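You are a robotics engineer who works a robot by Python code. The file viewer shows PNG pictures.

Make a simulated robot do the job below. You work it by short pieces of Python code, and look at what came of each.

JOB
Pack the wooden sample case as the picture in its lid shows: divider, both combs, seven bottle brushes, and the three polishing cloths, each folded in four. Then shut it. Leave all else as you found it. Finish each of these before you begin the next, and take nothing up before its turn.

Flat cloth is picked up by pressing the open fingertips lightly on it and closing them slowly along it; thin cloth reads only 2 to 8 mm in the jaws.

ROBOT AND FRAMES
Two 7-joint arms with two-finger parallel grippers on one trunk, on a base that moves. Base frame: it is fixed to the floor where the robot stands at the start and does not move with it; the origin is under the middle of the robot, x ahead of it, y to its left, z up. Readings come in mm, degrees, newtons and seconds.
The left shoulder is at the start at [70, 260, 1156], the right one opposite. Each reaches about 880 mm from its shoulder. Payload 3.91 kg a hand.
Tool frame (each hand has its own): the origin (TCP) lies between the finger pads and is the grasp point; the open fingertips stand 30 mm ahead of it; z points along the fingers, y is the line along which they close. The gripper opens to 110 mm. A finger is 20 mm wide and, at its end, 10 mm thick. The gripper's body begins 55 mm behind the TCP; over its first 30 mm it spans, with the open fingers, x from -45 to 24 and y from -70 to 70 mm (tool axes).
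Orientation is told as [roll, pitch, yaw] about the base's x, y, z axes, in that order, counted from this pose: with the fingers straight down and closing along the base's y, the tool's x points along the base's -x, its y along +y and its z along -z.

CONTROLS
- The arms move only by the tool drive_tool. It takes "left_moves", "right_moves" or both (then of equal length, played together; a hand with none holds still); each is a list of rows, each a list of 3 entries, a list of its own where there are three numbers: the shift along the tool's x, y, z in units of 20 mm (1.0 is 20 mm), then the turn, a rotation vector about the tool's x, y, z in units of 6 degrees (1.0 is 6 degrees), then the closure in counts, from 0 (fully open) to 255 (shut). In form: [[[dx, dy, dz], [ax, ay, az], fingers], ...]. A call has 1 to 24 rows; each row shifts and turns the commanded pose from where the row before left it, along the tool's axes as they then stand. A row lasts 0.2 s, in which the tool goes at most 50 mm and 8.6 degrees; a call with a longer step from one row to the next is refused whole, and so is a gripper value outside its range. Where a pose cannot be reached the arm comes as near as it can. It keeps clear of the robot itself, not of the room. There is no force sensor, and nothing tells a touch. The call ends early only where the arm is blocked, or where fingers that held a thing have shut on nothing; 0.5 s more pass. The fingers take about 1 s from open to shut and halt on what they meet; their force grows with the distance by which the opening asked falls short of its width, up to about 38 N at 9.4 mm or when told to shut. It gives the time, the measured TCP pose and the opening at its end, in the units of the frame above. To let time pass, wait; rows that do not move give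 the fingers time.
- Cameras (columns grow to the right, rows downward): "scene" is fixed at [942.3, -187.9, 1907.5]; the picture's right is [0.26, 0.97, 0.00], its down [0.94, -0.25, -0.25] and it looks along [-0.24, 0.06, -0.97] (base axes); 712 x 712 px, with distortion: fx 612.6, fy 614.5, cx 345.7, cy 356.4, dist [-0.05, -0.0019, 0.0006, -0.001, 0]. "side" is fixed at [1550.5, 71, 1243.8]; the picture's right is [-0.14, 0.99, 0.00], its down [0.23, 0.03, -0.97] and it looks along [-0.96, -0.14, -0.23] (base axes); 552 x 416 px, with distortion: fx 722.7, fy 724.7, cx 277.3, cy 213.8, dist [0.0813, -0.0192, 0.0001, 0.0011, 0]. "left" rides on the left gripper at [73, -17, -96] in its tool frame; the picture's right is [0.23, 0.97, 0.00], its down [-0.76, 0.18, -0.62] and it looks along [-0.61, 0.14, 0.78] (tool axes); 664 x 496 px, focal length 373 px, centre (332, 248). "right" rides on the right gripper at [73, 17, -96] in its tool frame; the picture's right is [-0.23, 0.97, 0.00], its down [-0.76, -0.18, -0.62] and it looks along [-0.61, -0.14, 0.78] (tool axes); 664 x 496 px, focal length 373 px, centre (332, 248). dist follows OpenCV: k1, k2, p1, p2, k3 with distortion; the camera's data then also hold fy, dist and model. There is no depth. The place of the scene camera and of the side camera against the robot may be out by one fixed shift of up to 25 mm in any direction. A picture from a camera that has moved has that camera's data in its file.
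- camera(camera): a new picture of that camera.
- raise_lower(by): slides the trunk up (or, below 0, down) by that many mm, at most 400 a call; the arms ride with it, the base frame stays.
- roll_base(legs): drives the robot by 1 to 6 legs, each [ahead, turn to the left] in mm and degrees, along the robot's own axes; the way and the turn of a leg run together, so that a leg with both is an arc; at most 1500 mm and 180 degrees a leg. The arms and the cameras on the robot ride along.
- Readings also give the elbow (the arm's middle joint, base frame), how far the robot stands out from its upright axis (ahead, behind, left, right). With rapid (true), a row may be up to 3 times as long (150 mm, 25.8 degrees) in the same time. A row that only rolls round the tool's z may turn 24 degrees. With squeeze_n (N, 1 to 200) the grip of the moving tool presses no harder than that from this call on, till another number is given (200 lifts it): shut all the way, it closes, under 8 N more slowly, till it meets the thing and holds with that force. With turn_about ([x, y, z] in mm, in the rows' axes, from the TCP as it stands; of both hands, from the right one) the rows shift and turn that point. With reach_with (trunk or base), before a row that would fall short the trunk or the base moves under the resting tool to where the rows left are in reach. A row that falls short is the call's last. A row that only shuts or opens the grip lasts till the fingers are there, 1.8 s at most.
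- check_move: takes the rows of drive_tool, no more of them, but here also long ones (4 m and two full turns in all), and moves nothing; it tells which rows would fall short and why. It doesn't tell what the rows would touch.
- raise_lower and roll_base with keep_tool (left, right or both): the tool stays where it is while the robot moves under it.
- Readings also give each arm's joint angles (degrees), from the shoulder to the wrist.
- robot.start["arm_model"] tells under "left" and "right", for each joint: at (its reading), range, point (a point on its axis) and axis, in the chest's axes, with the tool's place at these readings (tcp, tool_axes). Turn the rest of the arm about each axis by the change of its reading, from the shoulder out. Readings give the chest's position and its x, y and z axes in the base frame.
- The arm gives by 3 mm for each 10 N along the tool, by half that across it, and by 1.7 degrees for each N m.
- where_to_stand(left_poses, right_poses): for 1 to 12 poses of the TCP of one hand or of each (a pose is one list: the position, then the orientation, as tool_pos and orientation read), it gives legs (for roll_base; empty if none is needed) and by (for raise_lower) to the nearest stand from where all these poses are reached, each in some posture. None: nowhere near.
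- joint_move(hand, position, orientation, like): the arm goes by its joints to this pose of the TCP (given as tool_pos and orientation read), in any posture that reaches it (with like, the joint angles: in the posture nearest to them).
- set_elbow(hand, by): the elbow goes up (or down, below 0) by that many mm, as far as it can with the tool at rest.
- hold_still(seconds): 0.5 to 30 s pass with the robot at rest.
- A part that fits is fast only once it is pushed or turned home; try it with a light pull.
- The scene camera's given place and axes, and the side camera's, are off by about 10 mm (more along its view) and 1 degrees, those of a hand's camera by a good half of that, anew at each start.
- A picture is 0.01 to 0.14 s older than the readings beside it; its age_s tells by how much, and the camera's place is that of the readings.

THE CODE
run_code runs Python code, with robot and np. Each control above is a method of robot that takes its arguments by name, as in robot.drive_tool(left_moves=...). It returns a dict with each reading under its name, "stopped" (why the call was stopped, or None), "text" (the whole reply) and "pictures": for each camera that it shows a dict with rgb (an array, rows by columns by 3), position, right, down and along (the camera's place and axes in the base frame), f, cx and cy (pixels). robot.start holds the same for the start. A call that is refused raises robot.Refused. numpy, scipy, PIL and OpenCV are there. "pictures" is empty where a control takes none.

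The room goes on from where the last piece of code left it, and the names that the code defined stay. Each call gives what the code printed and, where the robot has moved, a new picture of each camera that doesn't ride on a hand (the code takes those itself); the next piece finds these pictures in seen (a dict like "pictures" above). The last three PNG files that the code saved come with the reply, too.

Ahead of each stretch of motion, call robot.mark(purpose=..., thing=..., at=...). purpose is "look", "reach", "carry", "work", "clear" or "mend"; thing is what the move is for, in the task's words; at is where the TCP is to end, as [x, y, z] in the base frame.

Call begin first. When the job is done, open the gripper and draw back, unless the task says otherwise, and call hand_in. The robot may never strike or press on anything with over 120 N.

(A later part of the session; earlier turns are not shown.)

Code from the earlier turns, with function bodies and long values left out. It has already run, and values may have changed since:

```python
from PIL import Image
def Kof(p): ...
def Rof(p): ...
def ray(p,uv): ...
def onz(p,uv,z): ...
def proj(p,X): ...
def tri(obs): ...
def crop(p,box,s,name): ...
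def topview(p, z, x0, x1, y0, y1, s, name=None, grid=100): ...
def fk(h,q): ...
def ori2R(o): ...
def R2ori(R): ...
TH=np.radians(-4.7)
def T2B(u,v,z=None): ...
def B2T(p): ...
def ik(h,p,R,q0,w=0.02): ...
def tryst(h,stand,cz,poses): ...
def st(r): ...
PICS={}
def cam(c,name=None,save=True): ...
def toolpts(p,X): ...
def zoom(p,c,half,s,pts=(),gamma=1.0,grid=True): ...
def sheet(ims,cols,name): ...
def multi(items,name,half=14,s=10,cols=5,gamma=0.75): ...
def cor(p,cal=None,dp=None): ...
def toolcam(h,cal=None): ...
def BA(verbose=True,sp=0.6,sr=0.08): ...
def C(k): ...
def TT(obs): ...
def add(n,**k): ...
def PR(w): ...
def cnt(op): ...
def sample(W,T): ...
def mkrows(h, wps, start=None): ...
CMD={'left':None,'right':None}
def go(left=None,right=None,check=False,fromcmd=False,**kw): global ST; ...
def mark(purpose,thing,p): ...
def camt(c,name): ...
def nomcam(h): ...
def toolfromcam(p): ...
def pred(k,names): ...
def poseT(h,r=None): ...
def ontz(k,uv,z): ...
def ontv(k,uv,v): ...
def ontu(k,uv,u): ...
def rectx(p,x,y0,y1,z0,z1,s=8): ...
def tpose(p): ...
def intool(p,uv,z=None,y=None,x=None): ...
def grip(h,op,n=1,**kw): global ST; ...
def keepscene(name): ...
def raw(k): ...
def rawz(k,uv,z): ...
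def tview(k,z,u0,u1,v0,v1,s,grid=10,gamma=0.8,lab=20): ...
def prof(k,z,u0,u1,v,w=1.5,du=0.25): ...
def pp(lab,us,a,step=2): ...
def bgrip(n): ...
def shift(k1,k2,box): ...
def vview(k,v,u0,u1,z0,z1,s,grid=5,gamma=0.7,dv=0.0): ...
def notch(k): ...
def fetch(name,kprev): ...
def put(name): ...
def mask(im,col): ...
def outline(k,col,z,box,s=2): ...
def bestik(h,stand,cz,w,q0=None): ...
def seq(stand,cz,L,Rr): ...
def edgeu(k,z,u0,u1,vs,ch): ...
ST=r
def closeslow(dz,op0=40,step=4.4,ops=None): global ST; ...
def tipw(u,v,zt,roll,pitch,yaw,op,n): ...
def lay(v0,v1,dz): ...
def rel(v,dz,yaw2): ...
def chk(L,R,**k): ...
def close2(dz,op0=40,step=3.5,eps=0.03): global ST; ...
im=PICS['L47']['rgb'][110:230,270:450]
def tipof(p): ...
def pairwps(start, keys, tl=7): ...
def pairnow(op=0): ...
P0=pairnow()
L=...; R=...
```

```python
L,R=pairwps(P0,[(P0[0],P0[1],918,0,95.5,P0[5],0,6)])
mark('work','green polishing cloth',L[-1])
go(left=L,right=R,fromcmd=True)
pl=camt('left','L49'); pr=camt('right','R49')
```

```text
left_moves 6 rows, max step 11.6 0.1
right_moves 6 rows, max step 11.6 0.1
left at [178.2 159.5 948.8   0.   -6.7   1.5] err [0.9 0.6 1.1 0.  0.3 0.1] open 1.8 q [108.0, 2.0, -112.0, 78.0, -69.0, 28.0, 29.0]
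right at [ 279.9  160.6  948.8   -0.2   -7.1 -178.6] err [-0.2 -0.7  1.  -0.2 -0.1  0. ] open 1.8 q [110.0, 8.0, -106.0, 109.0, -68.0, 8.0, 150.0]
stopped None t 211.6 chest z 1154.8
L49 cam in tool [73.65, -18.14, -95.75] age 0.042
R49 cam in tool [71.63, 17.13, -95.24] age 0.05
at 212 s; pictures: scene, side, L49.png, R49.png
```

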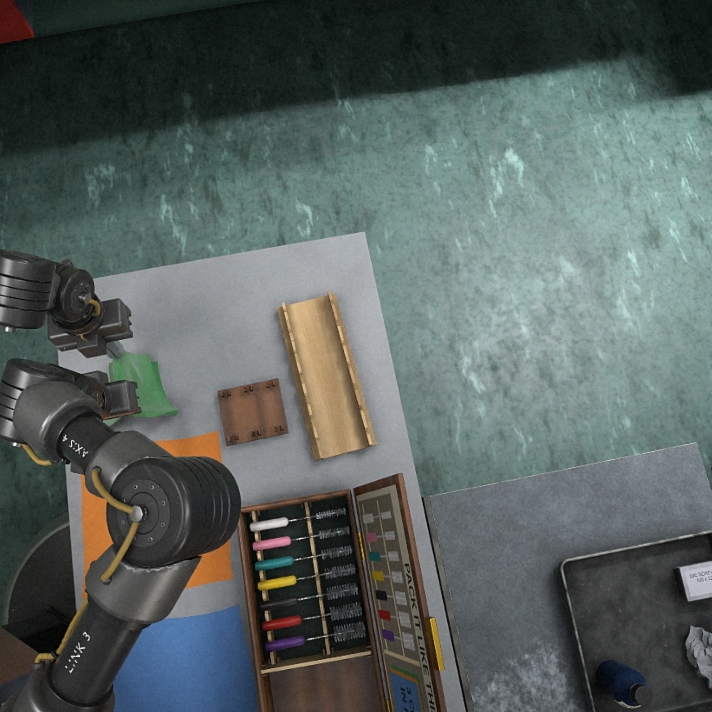

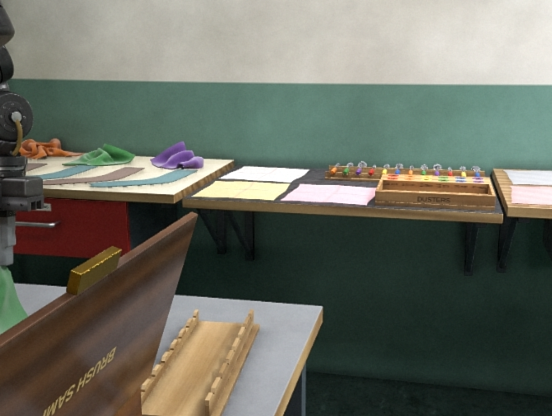

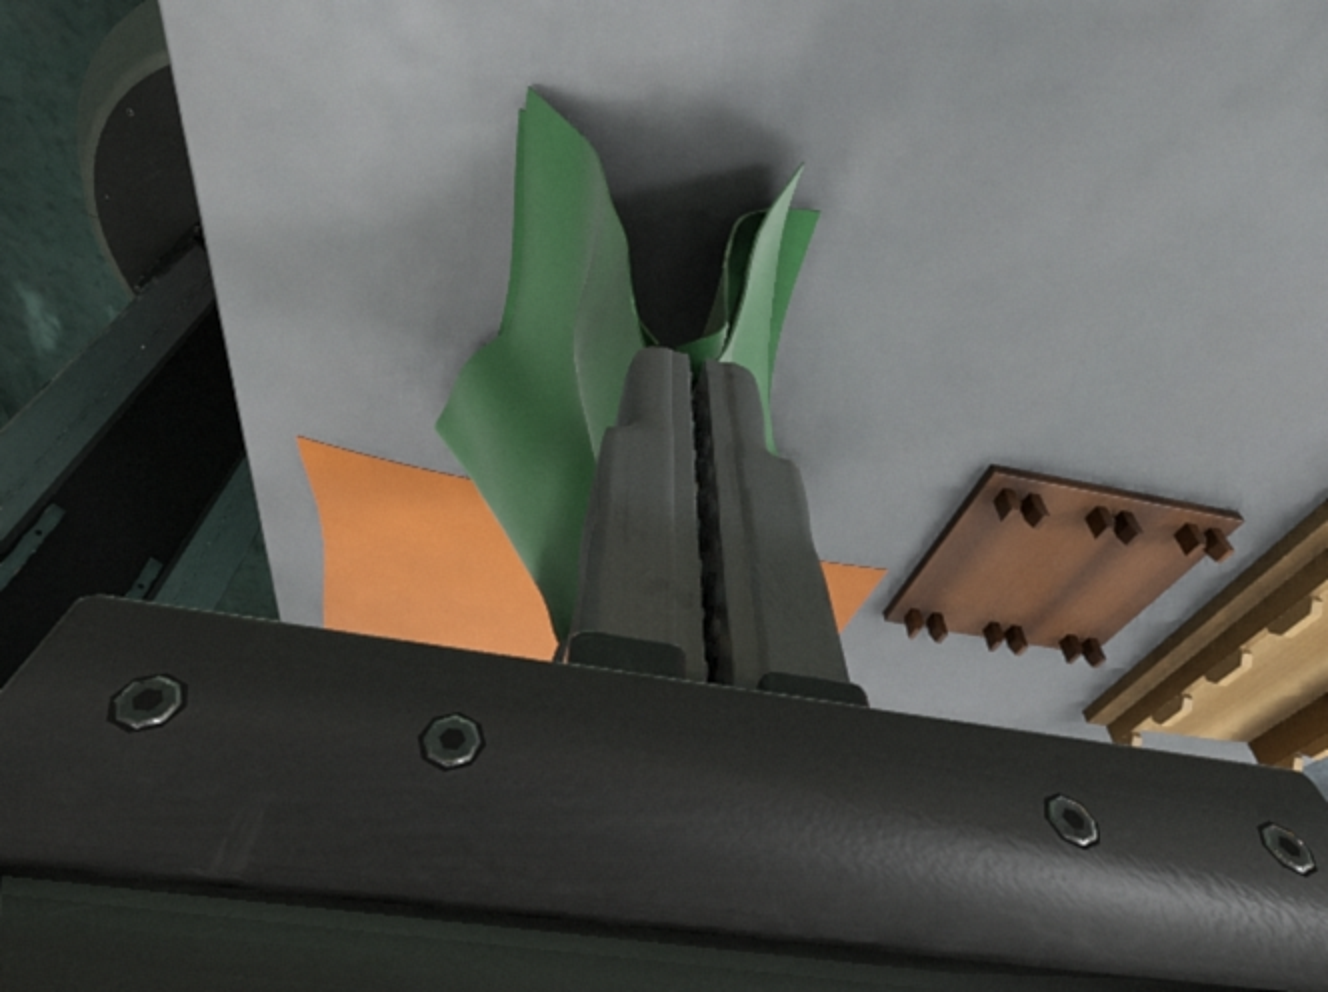

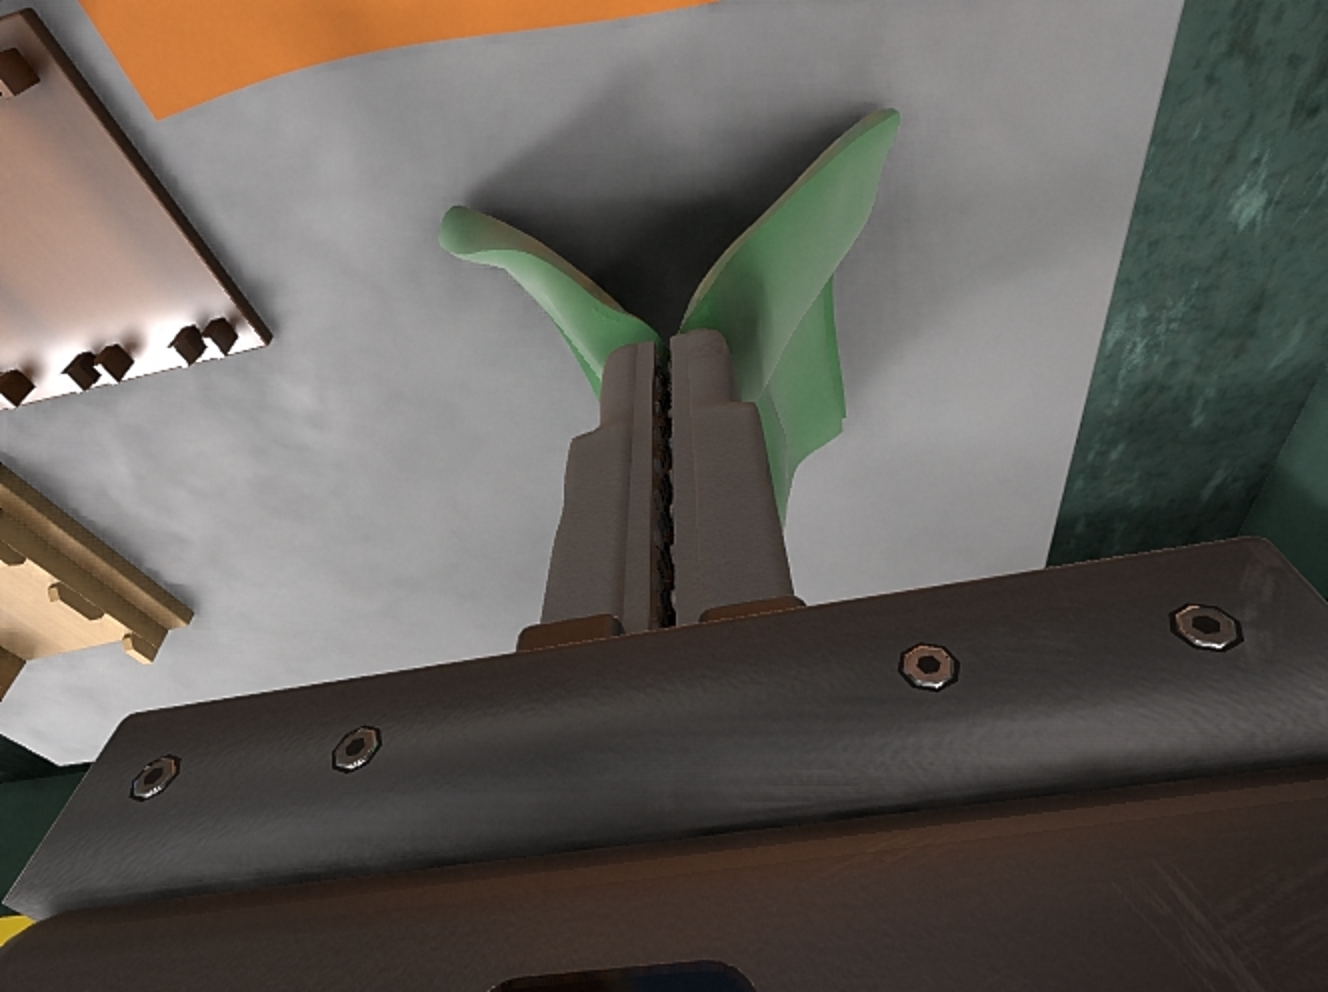

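```python
P0=pairnow(); print(np.round(P0,1))
L,R=pairwps(P0,[(P0[0],P0[1],962,0,P0[4],P0[5]+2,0,4),(P0[0]-8,P0[1]+8,1015,0,P0[4],35,0,8),(P0[0]-16,P0[1]+14,1052,0,P0[4],68.6,0,8)])
print(chk(L,R))
mark('carry','green polishing cloth',L[-1])
go(left=L,right=R,fromcmd=True)
pl=camt('left','L50'); pr=camt('right','R50')
```

```text
[228.7 160.2 918.    0.   95.5   1.4   0. ]
every row is in reach
left_moves 20 rows, max step 12.5 5.0
right_moves 20 rows, max step 12.5 5.0
left at [ 194.9  127.  1082.2    0.    -6.8   68.5] err [ 0.9  0.7  0.5  0.   0.2 -0.1] open 1.8 q [124.0, 9.0, -106.0, 93.0, -70.0, 31.0, 105.0]
right at [ 231.1  221.5 1082.2    0.2   -7.1 -111.5] err [-0.4 -0.5  0.4  0.2 -0.1 -0.1] open 1.8 q [125.0, 6.0, -115.0, 82.0, -67.0, 41.0, 60.0]
stopped None t 216.3 chest z 1154.8
L50 cam in tool [74.35, -16.63, -96.18] age 0.034
R50 cam in tool [71.6, 16.61, -95.83] age 0.046
at 217 s; pictures: scene, side, L50.png, R50.png
```

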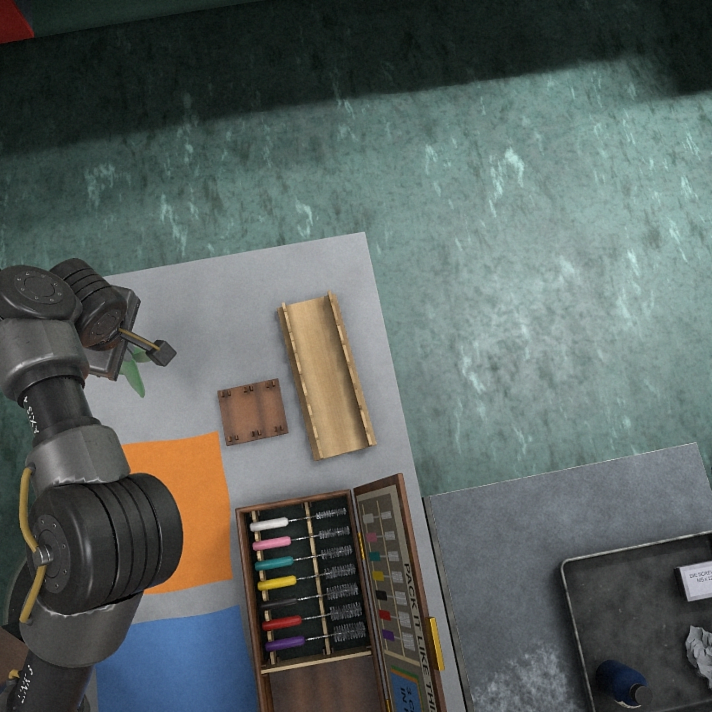

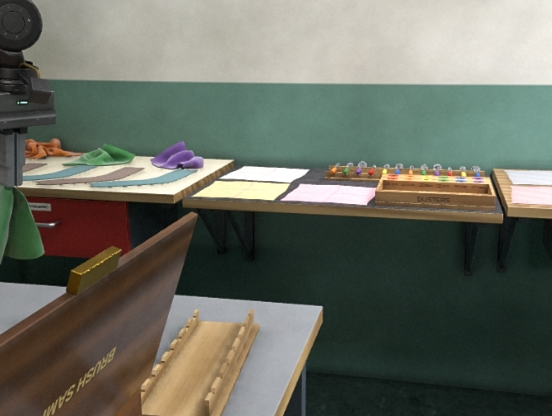

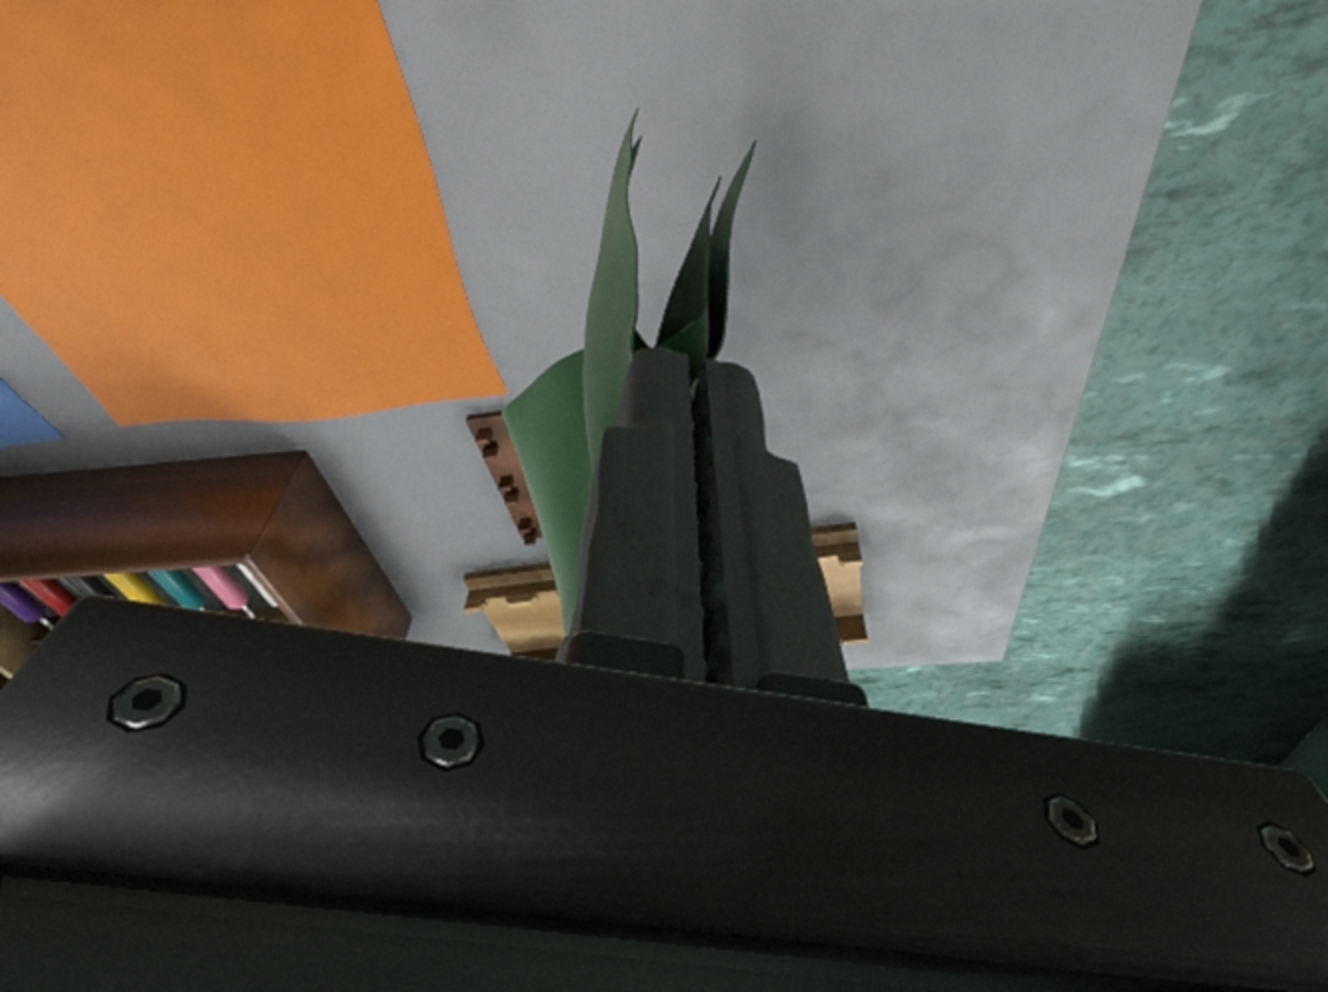

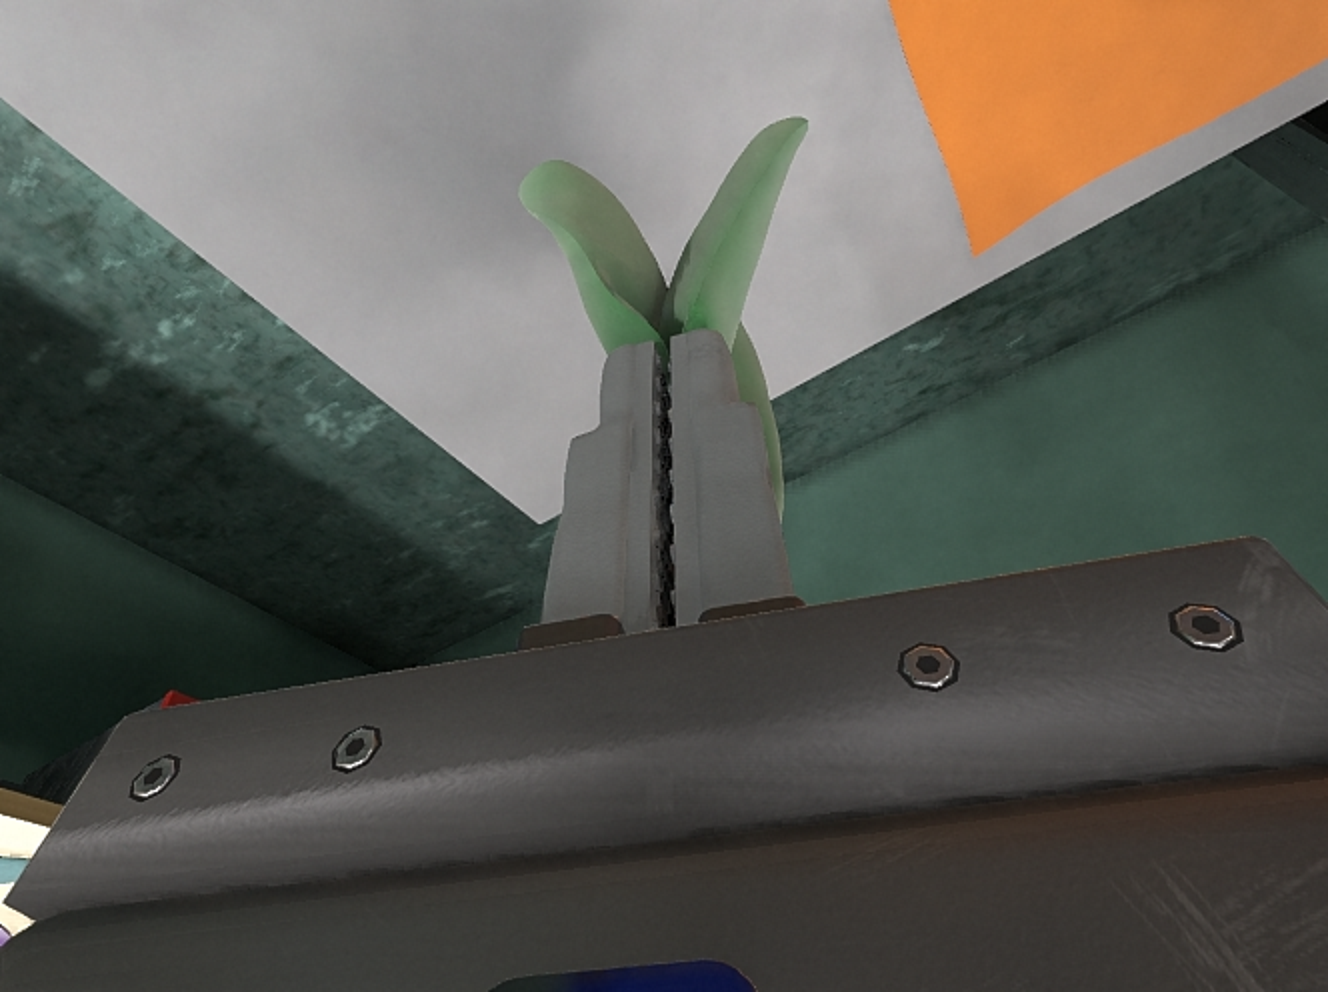

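```python
def base(legs,**k):
    global ST
    r=robot.roll_base(legs=legs,**k); ST=r
    for h in ('left','right'): CMD[h]=poseT(h)
    b=r['robot x, y, heading']; print(r['stopped'],'t',r['clock'],'base',B2T(b[:2]).round(1),round(b[2]-np.degrees(TH),1),'chest z',r['chest position'][2]); print(poseT('left'),poseT('right'),r['left_opening'],r['right_opening'])
    return r
mark('carry','green polishing cloth',(740,335,1082))
base([[0,-68.6]])
pl=camt('left','L51'); pr=camt('right','R51')
```

```text
None t 220.6 base [ 620.9 -170.5] 71.6 chest z 1154.8
[ 746.7  332.7 1082.1   -0.1   -6.9   -0.9] [ 847.6  333.2 1082.3    0.3   -7.   179.4] 1.8 1.8
L51 cam in tool [72.81, -18.53, -95.91] age 0.028
R51 cam in tool [72.52, 17.75, -95.66] age 0.027
at 222 s; pictures: scene, side, L51.png, R51.png
```

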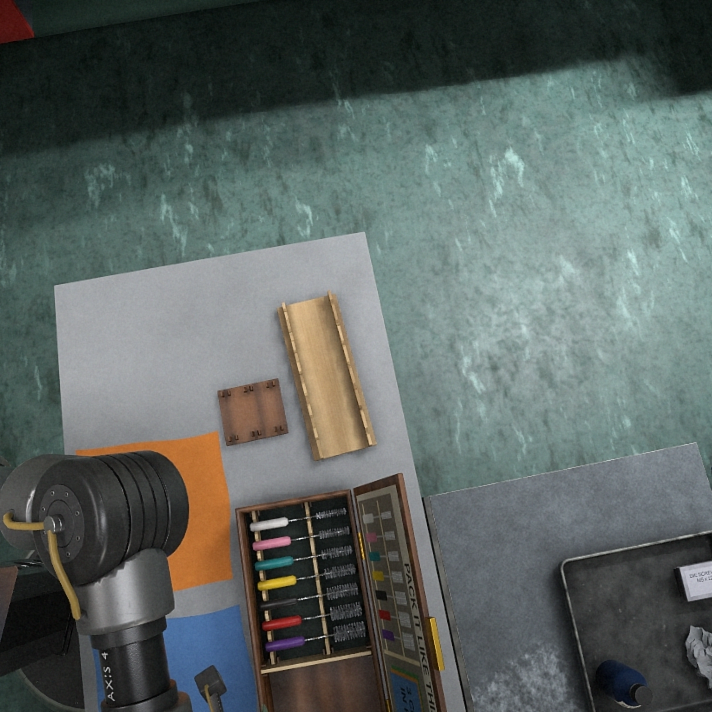

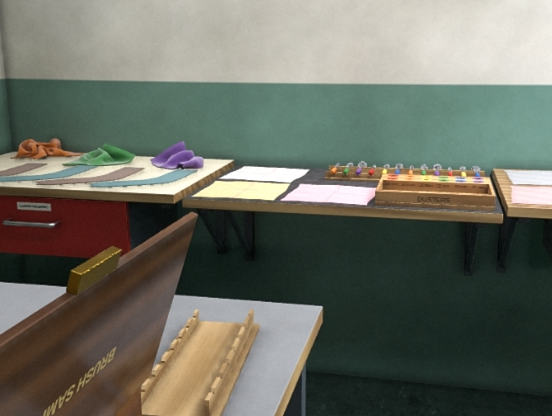

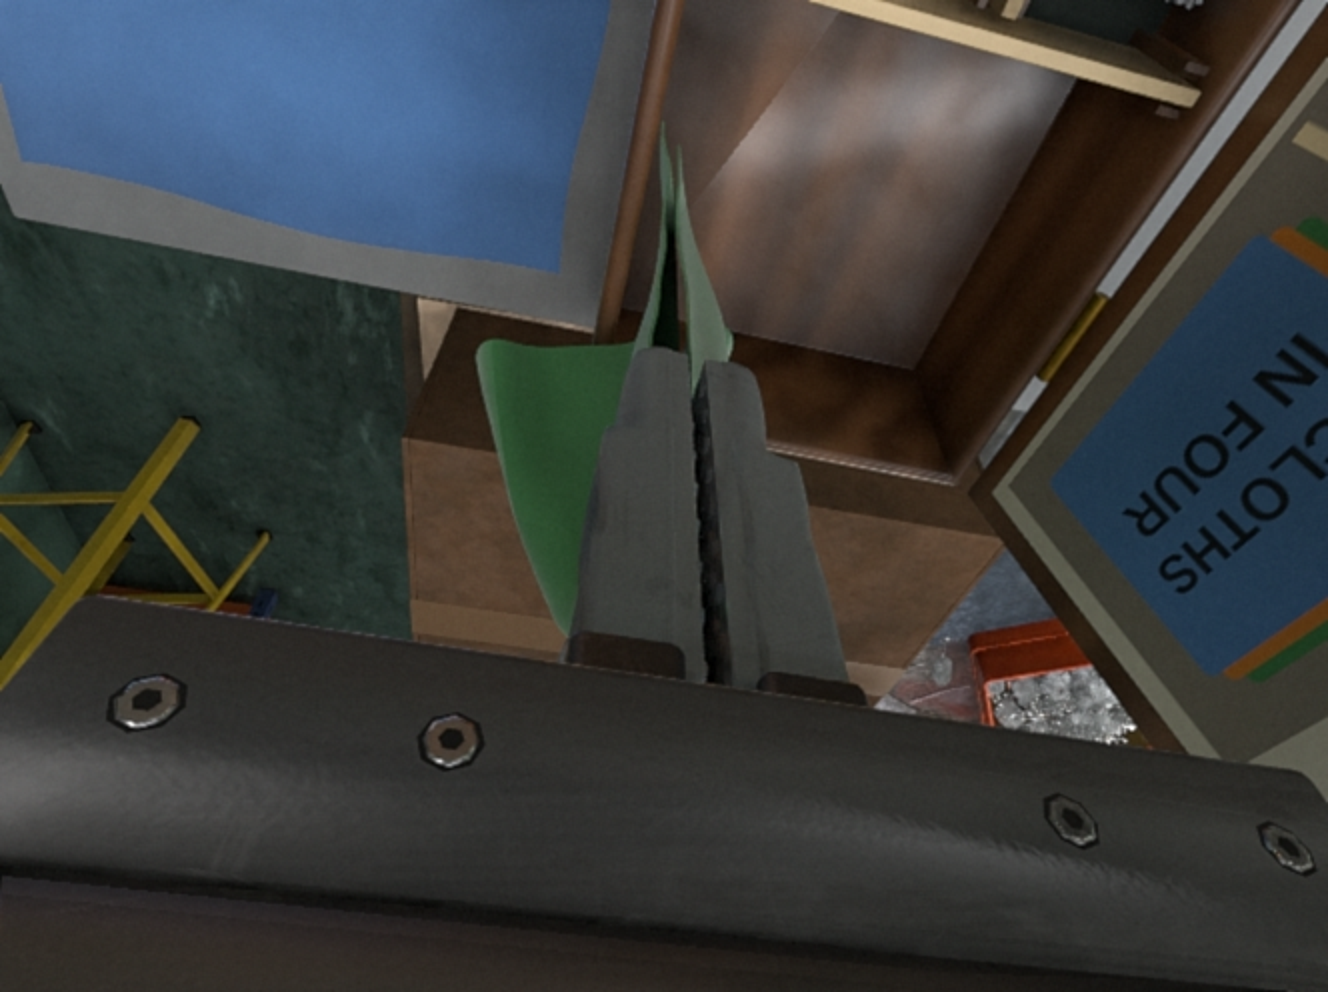

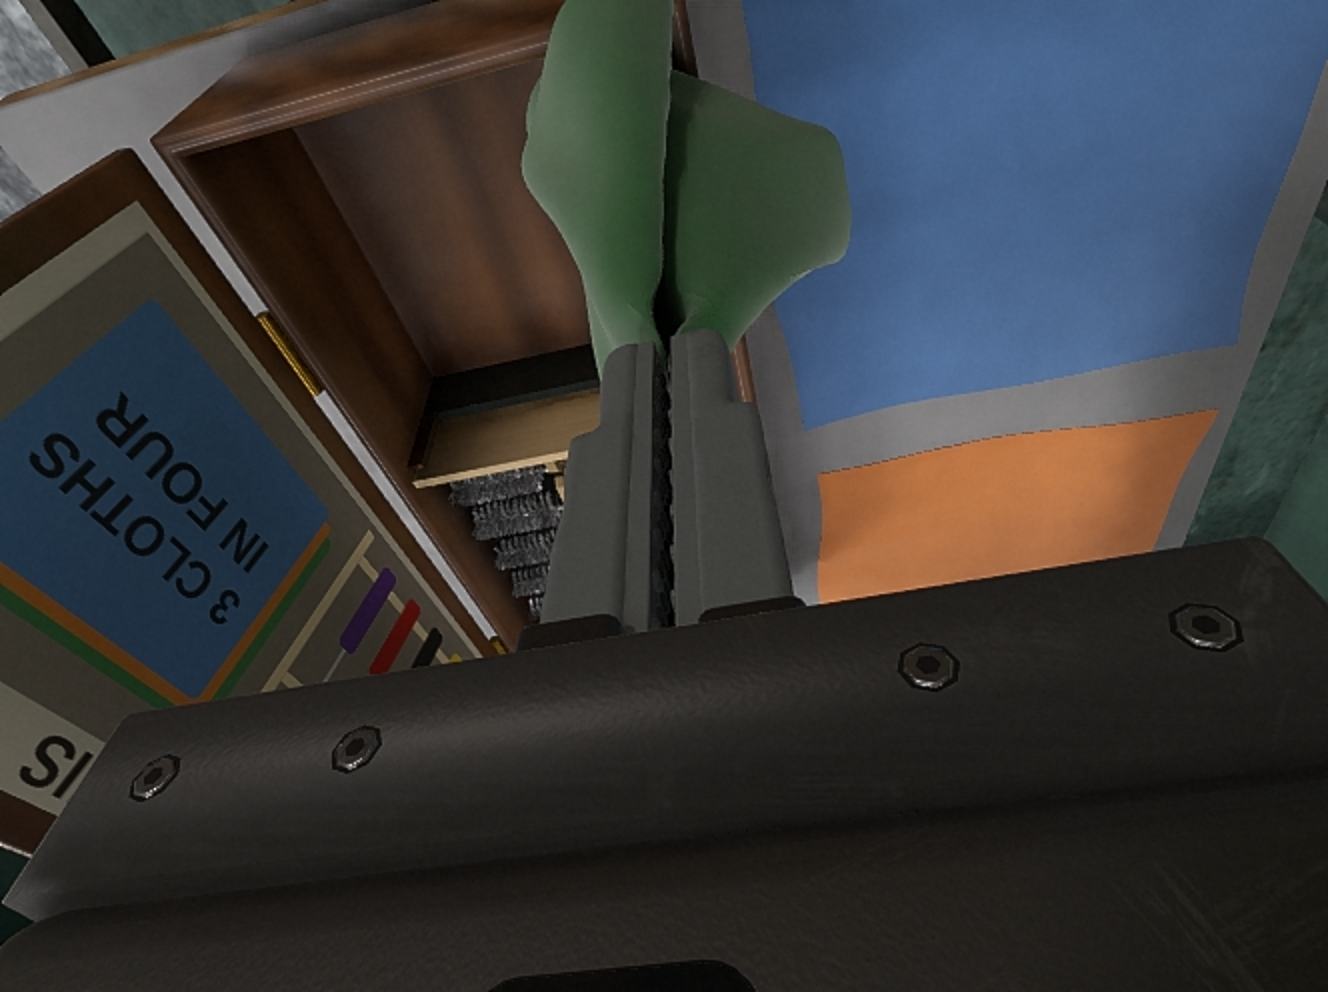

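```python
import time; time.sleep(2.4)
pl=camt('left','L52'); pr=camt('right','R52')
Image.fromarray(np.hstack([tview('L52',907,690,900,300,520,3),tview('R52',907,690,900,300,520,3)])).save('t1.png')
```

```text
L52 cam in tool [72.69, -18.62, -96.0] age 0.053
R52 cam in tool [72.41, 17.66, -95.65] age 0.027
at 222 s; pictures: L52.png, R52.png, t1.png
```

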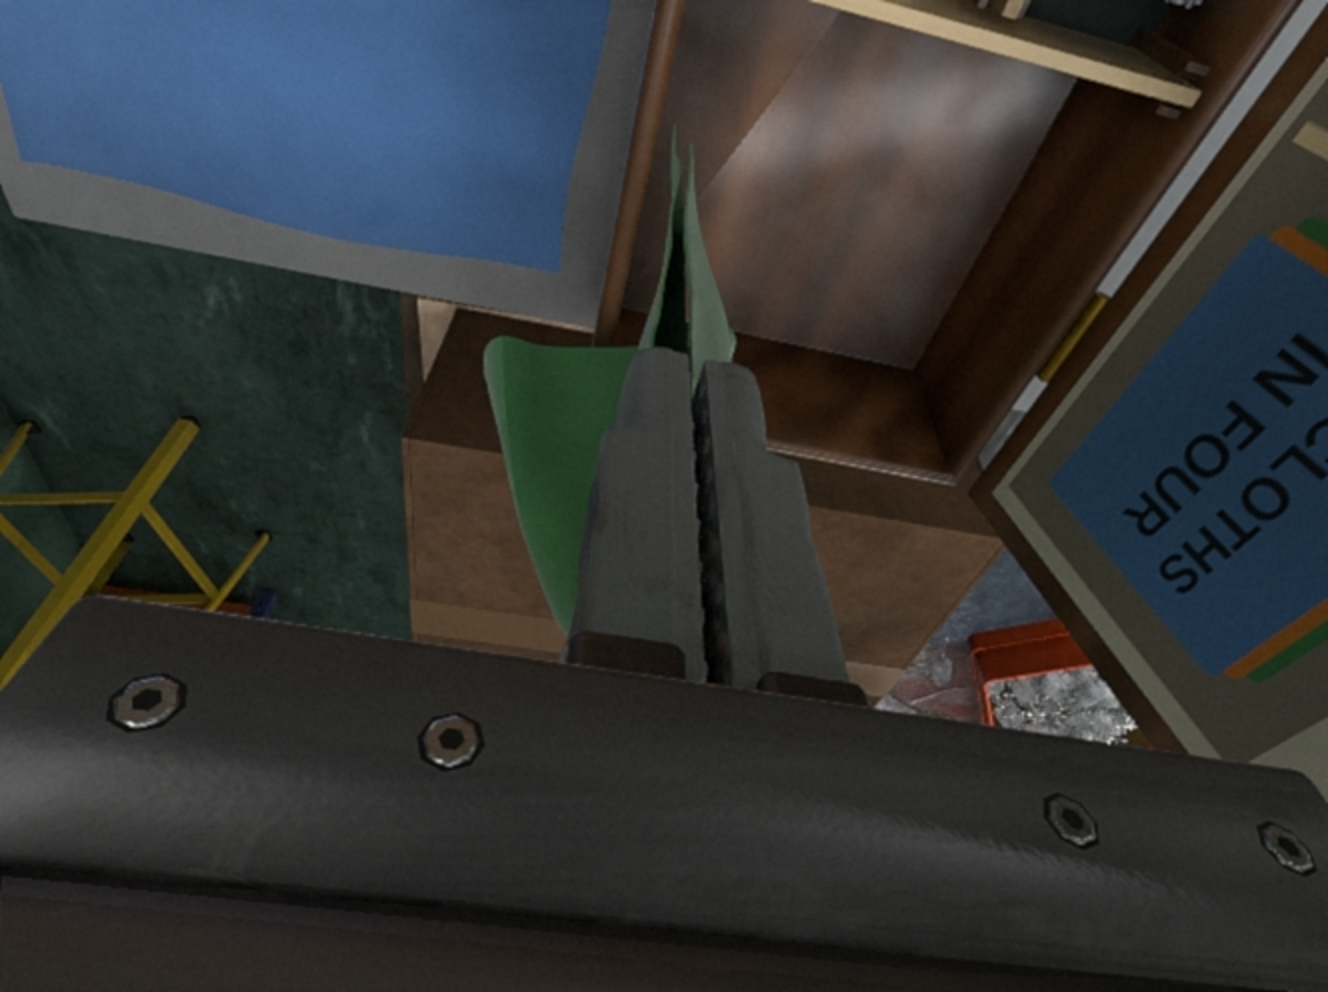

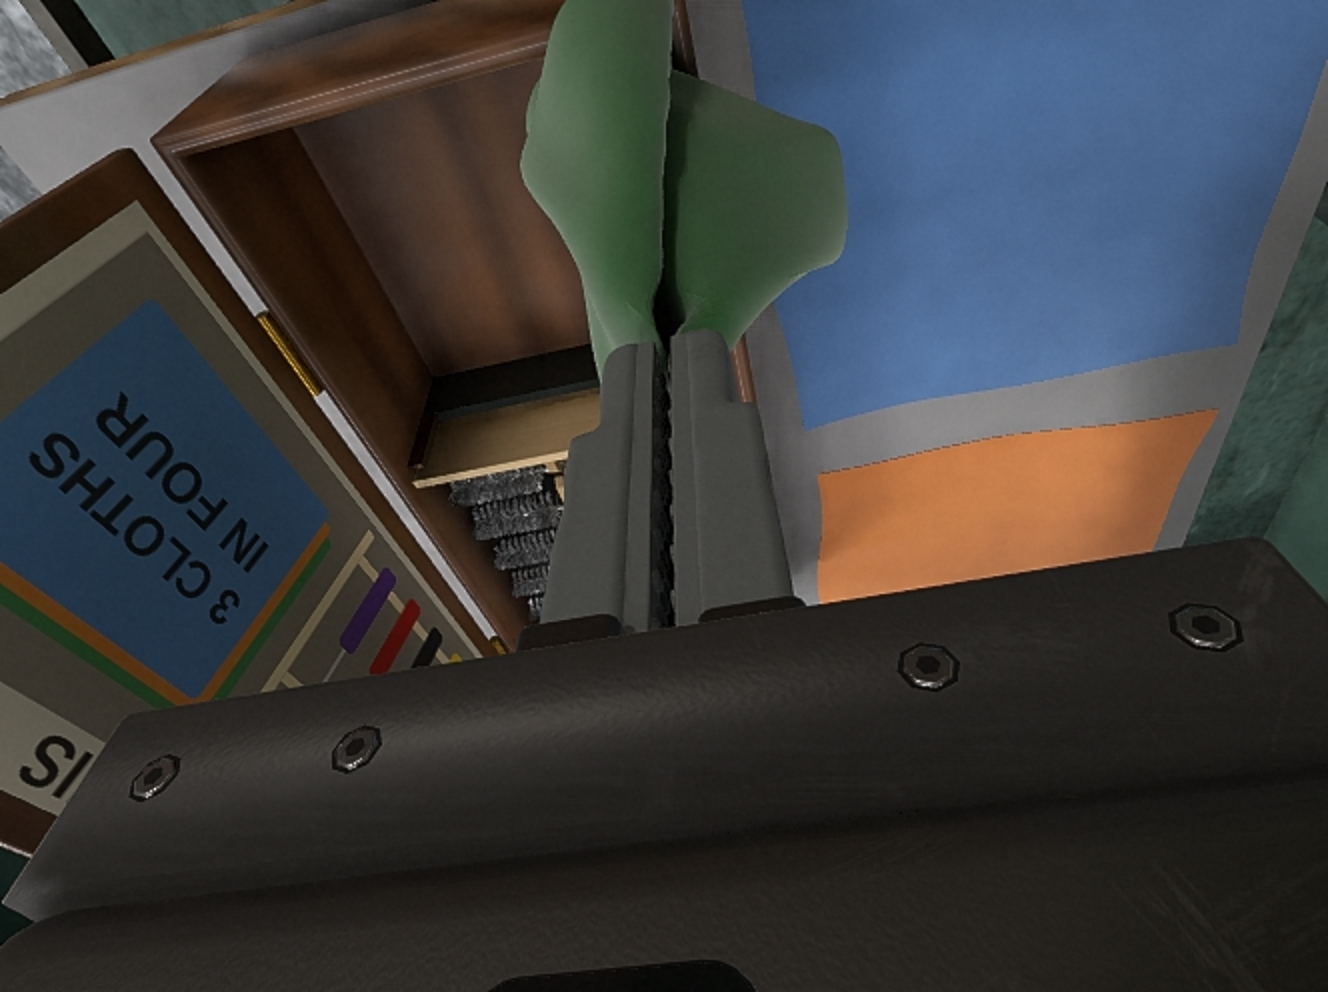

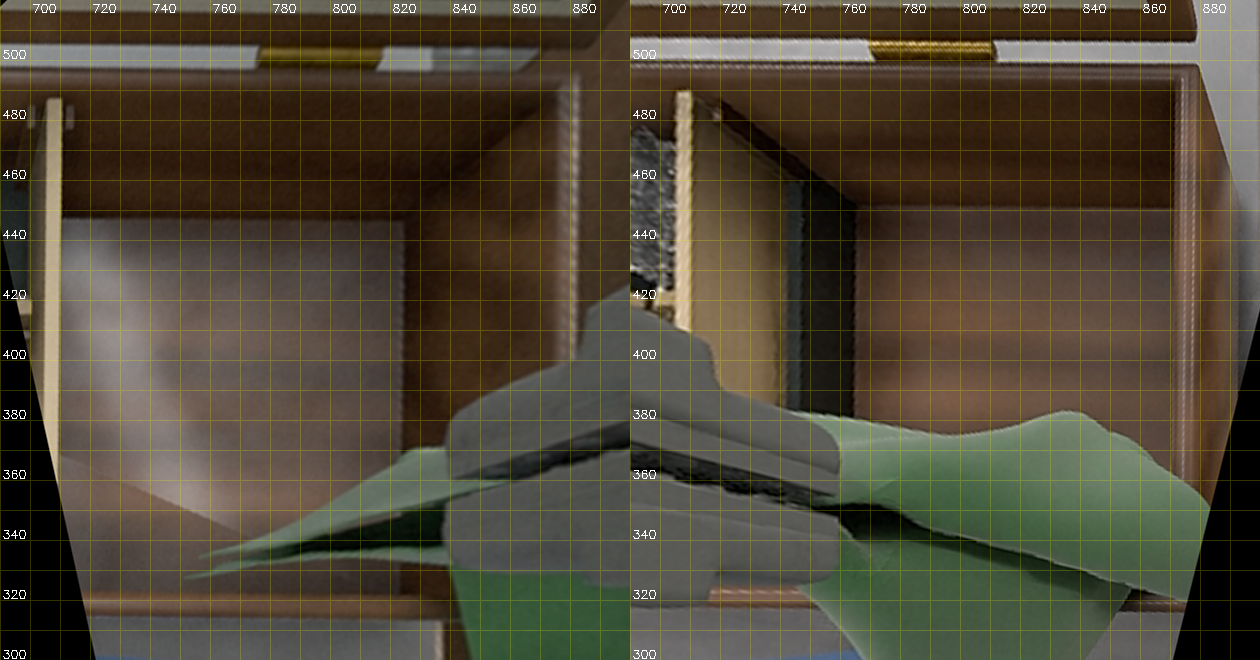

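```python
def crop(n,x0,y0,x1,y1,s,g=0.7):
    im=PICS[n]['rgb'][y0:y1,x0:x1]; im=(255*(im/255.)**g).astype(np.uint8)
    return np.array(Image.fromarray(im).resize(((x1-x0)*s,(y1-y0)*s),Image.BICUBIC))
Image.fromarray(np.hstack([crop('L50',235,40,395,240,4),crop('L52',235,40,395,240,4)])).save('z1.png')
Image.fromarray(np.hstack([crop('R50',250,0,440,200,4),crop('R52',250,0,440,200,4)])).save('z2.png')
```

```text
at 222 s; pictures: z1.png, z2.png
```

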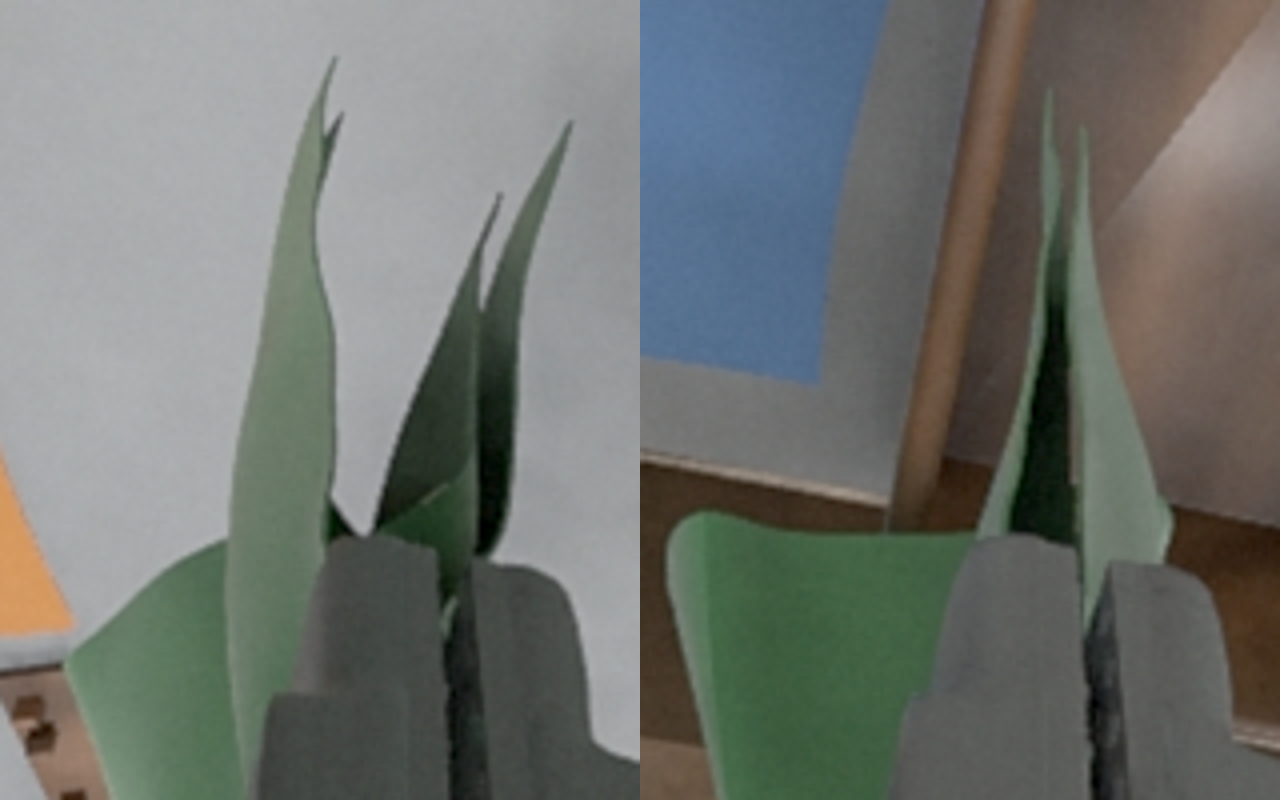

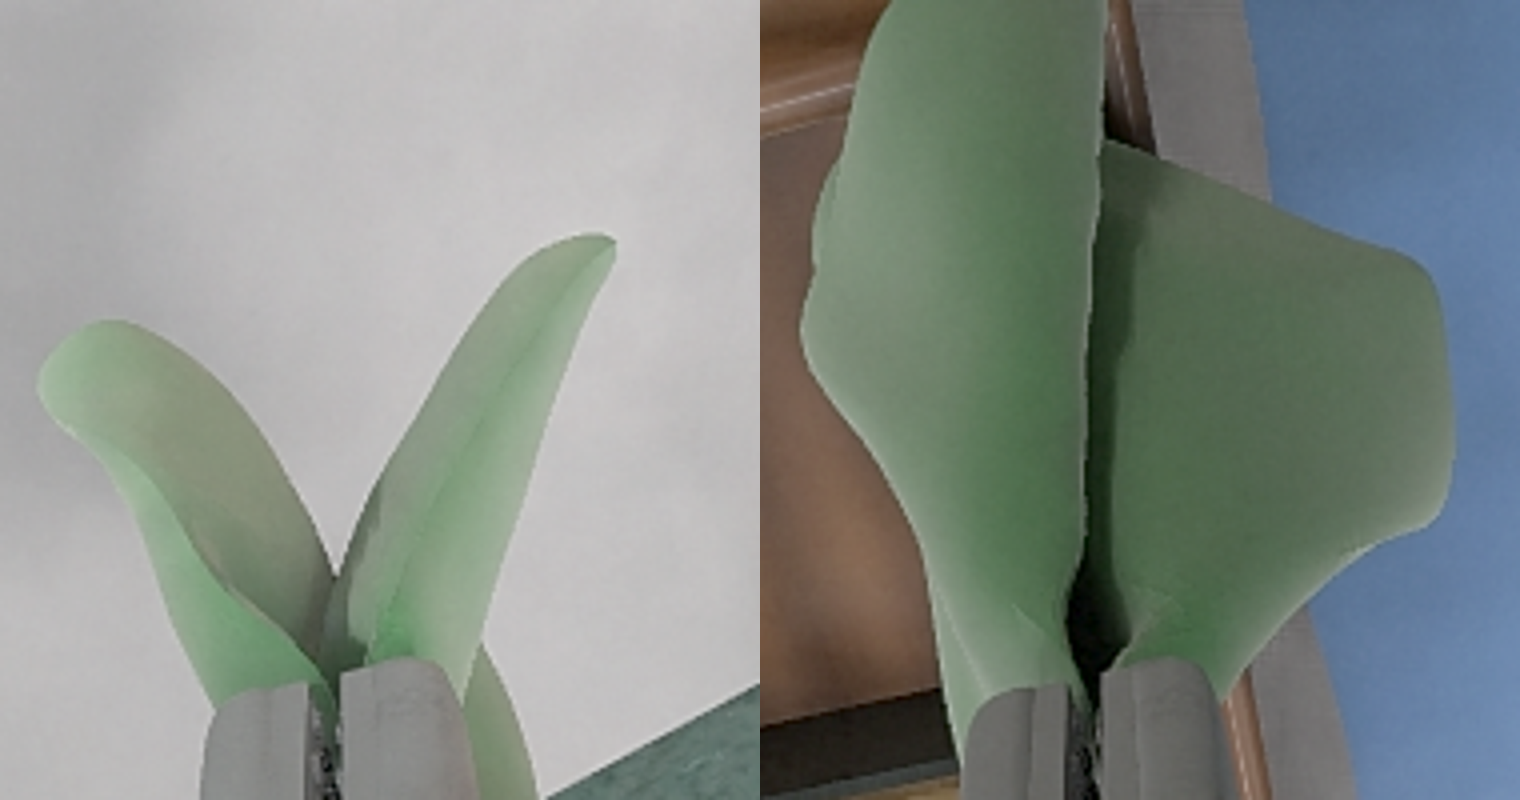

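```python
print(pairnow())
def wp6(w): return tuple(w[:6])
for key in [(167,312,1000,0,95,80,0),(150,230,900,0,95,80,0),(135,150,830,0,95,80,0)]:
    L,R=pairwps(key,[key+(1,)])
    print(key, seq((621,-170,140),1155,[wp6(L[0])],[wp6(R[0])]))
```

```text
[np.float64(797.0966940527687), np.float64(332.8358595157883), np.float64(1052.4456743609271), np.float64(-0.09999999999999999), np.float64(93.6861482174117), np.float64(0.32614237890028436), 0]
stand (621, -170, 140) 1155
  l (np.float64(158.11683987894773), np.float64(261.62109550472326), np.float64(1029.7763845492398), np.float64(0.0), -7, np.float64(80.0)) err 0.0 q [110, -17, -113, 34, -83, 35, 82] rel [632.0, -33.0, -125.0]
  r (np.float64(175.88316012105227), np.float64(362.37890449527674), np.float64(1029.7763845492398), np.float64(-0.0), -7, np.float64(-100.0)) err 2.4 q [112, -8, -146, 37, -64, 66, 20] rel [683.0, -122.0, -125.0]
(167, 312, 1000, 0, 95, 80, 0) None
stand (621, -170, 140) 1155
  l (np.float64(141.11683987894773), np.float64(179.62109550472323), np.float64(929.7763845492397), np.float64(0.0), -7, np.float64(80.0)) err 0.0 q [100, 5, -101, 74, -76, 11, 100] rel [592.0, 41.0, -225.0]
  r (np.float64(158.88316012105227), np.float64(280.37890449527674), np.float64(929.7763845492397), np.float64(-0.0), -7, np.float64(-100.0)) err 0.0 q [98, -9, -110, 34, -83, 29, 13] rel [644.0, -48.0, -225.0]
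(150, 230, 900, 0, 95, 80, 0) None
stand (621, -170, 140) 1155
  l (np.float64(126.11683987894773), np.float64(99.62109550472323), np.float64(859.7763845492397), np.float64(0.0), -7, np.float64(80.0)) err 0.0 q [95, 18, -105, 92, -70, 2, 105] rel [552.0, 112.0, -295.0]
  r (np.float64(143.88316012105227), np.float64(200.37890449527677), np.float64(859.7763845492397), np.float64(-0.0), -7, np.float64(-100.0)) err 0.0 q [89, -12, -98, 38, -82, 13, 20] rel [604.0, 23.0, -295.0]
(135, 150, 830, 0, 95, 80, 0) None
at 222 s; pictures: none, as the robot has not moved
```

```python
P0=pairnow()
L,R=pairwps(P0,[(P0[0]+5,P0[1]+10,1112,0,95,16,0,6)])
print(chk(L,R))
mark('mend','green polishing cloth',L[-1])
go(left=L,right=R,fromcmd=True)
mark('mend','green polishing cloth',(220,180,1142))
base([[0,66]])
pl=camt('left','L53'); pr=camt('right','R53')
```

```text
every row is in reach
left_moves 6 rows, max step 12.4 3.3
right_moves 6 rows, max step 13.3 3.2
left at [ 753.3  328.4 1142.    -0.1   -6.8   15.9] err [ 0.4 -0.3  0.3 -0.1  0.2 -0.1] open 1.8 q [133.0, 6.0, -109.0, 89.0, -69.0, 40.0, 120.0]
right at [ 851.7  356.4 1142.2   -0.1   -7.1 -164.1] err [   0.4   -0.5    0.4   -0.1   -0.1 -360.1] open 1.8 q [132.0, -3.0, -127.0, 67.0, -66.0, 59.0, 34.0]
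stopped None t 223.4 chest z 1154.5
None t 226.9 base [ 617.3 -166.2] 138.1 chest z 1154.5
[ 213.6  148.  1141.3    0.3   -7.    83.2] [ 226.4  249.8 1142.3   -0.1   -7.2  -96.8] 1.8 1.8
L53 cam in tool [74.81, -15.96, -96.02] age 0.048
R53 cam in tool [71.29, 16.17, -95.72] age 0.024
at 228 s; pictures: scene, side, L53.png, R53.png
```

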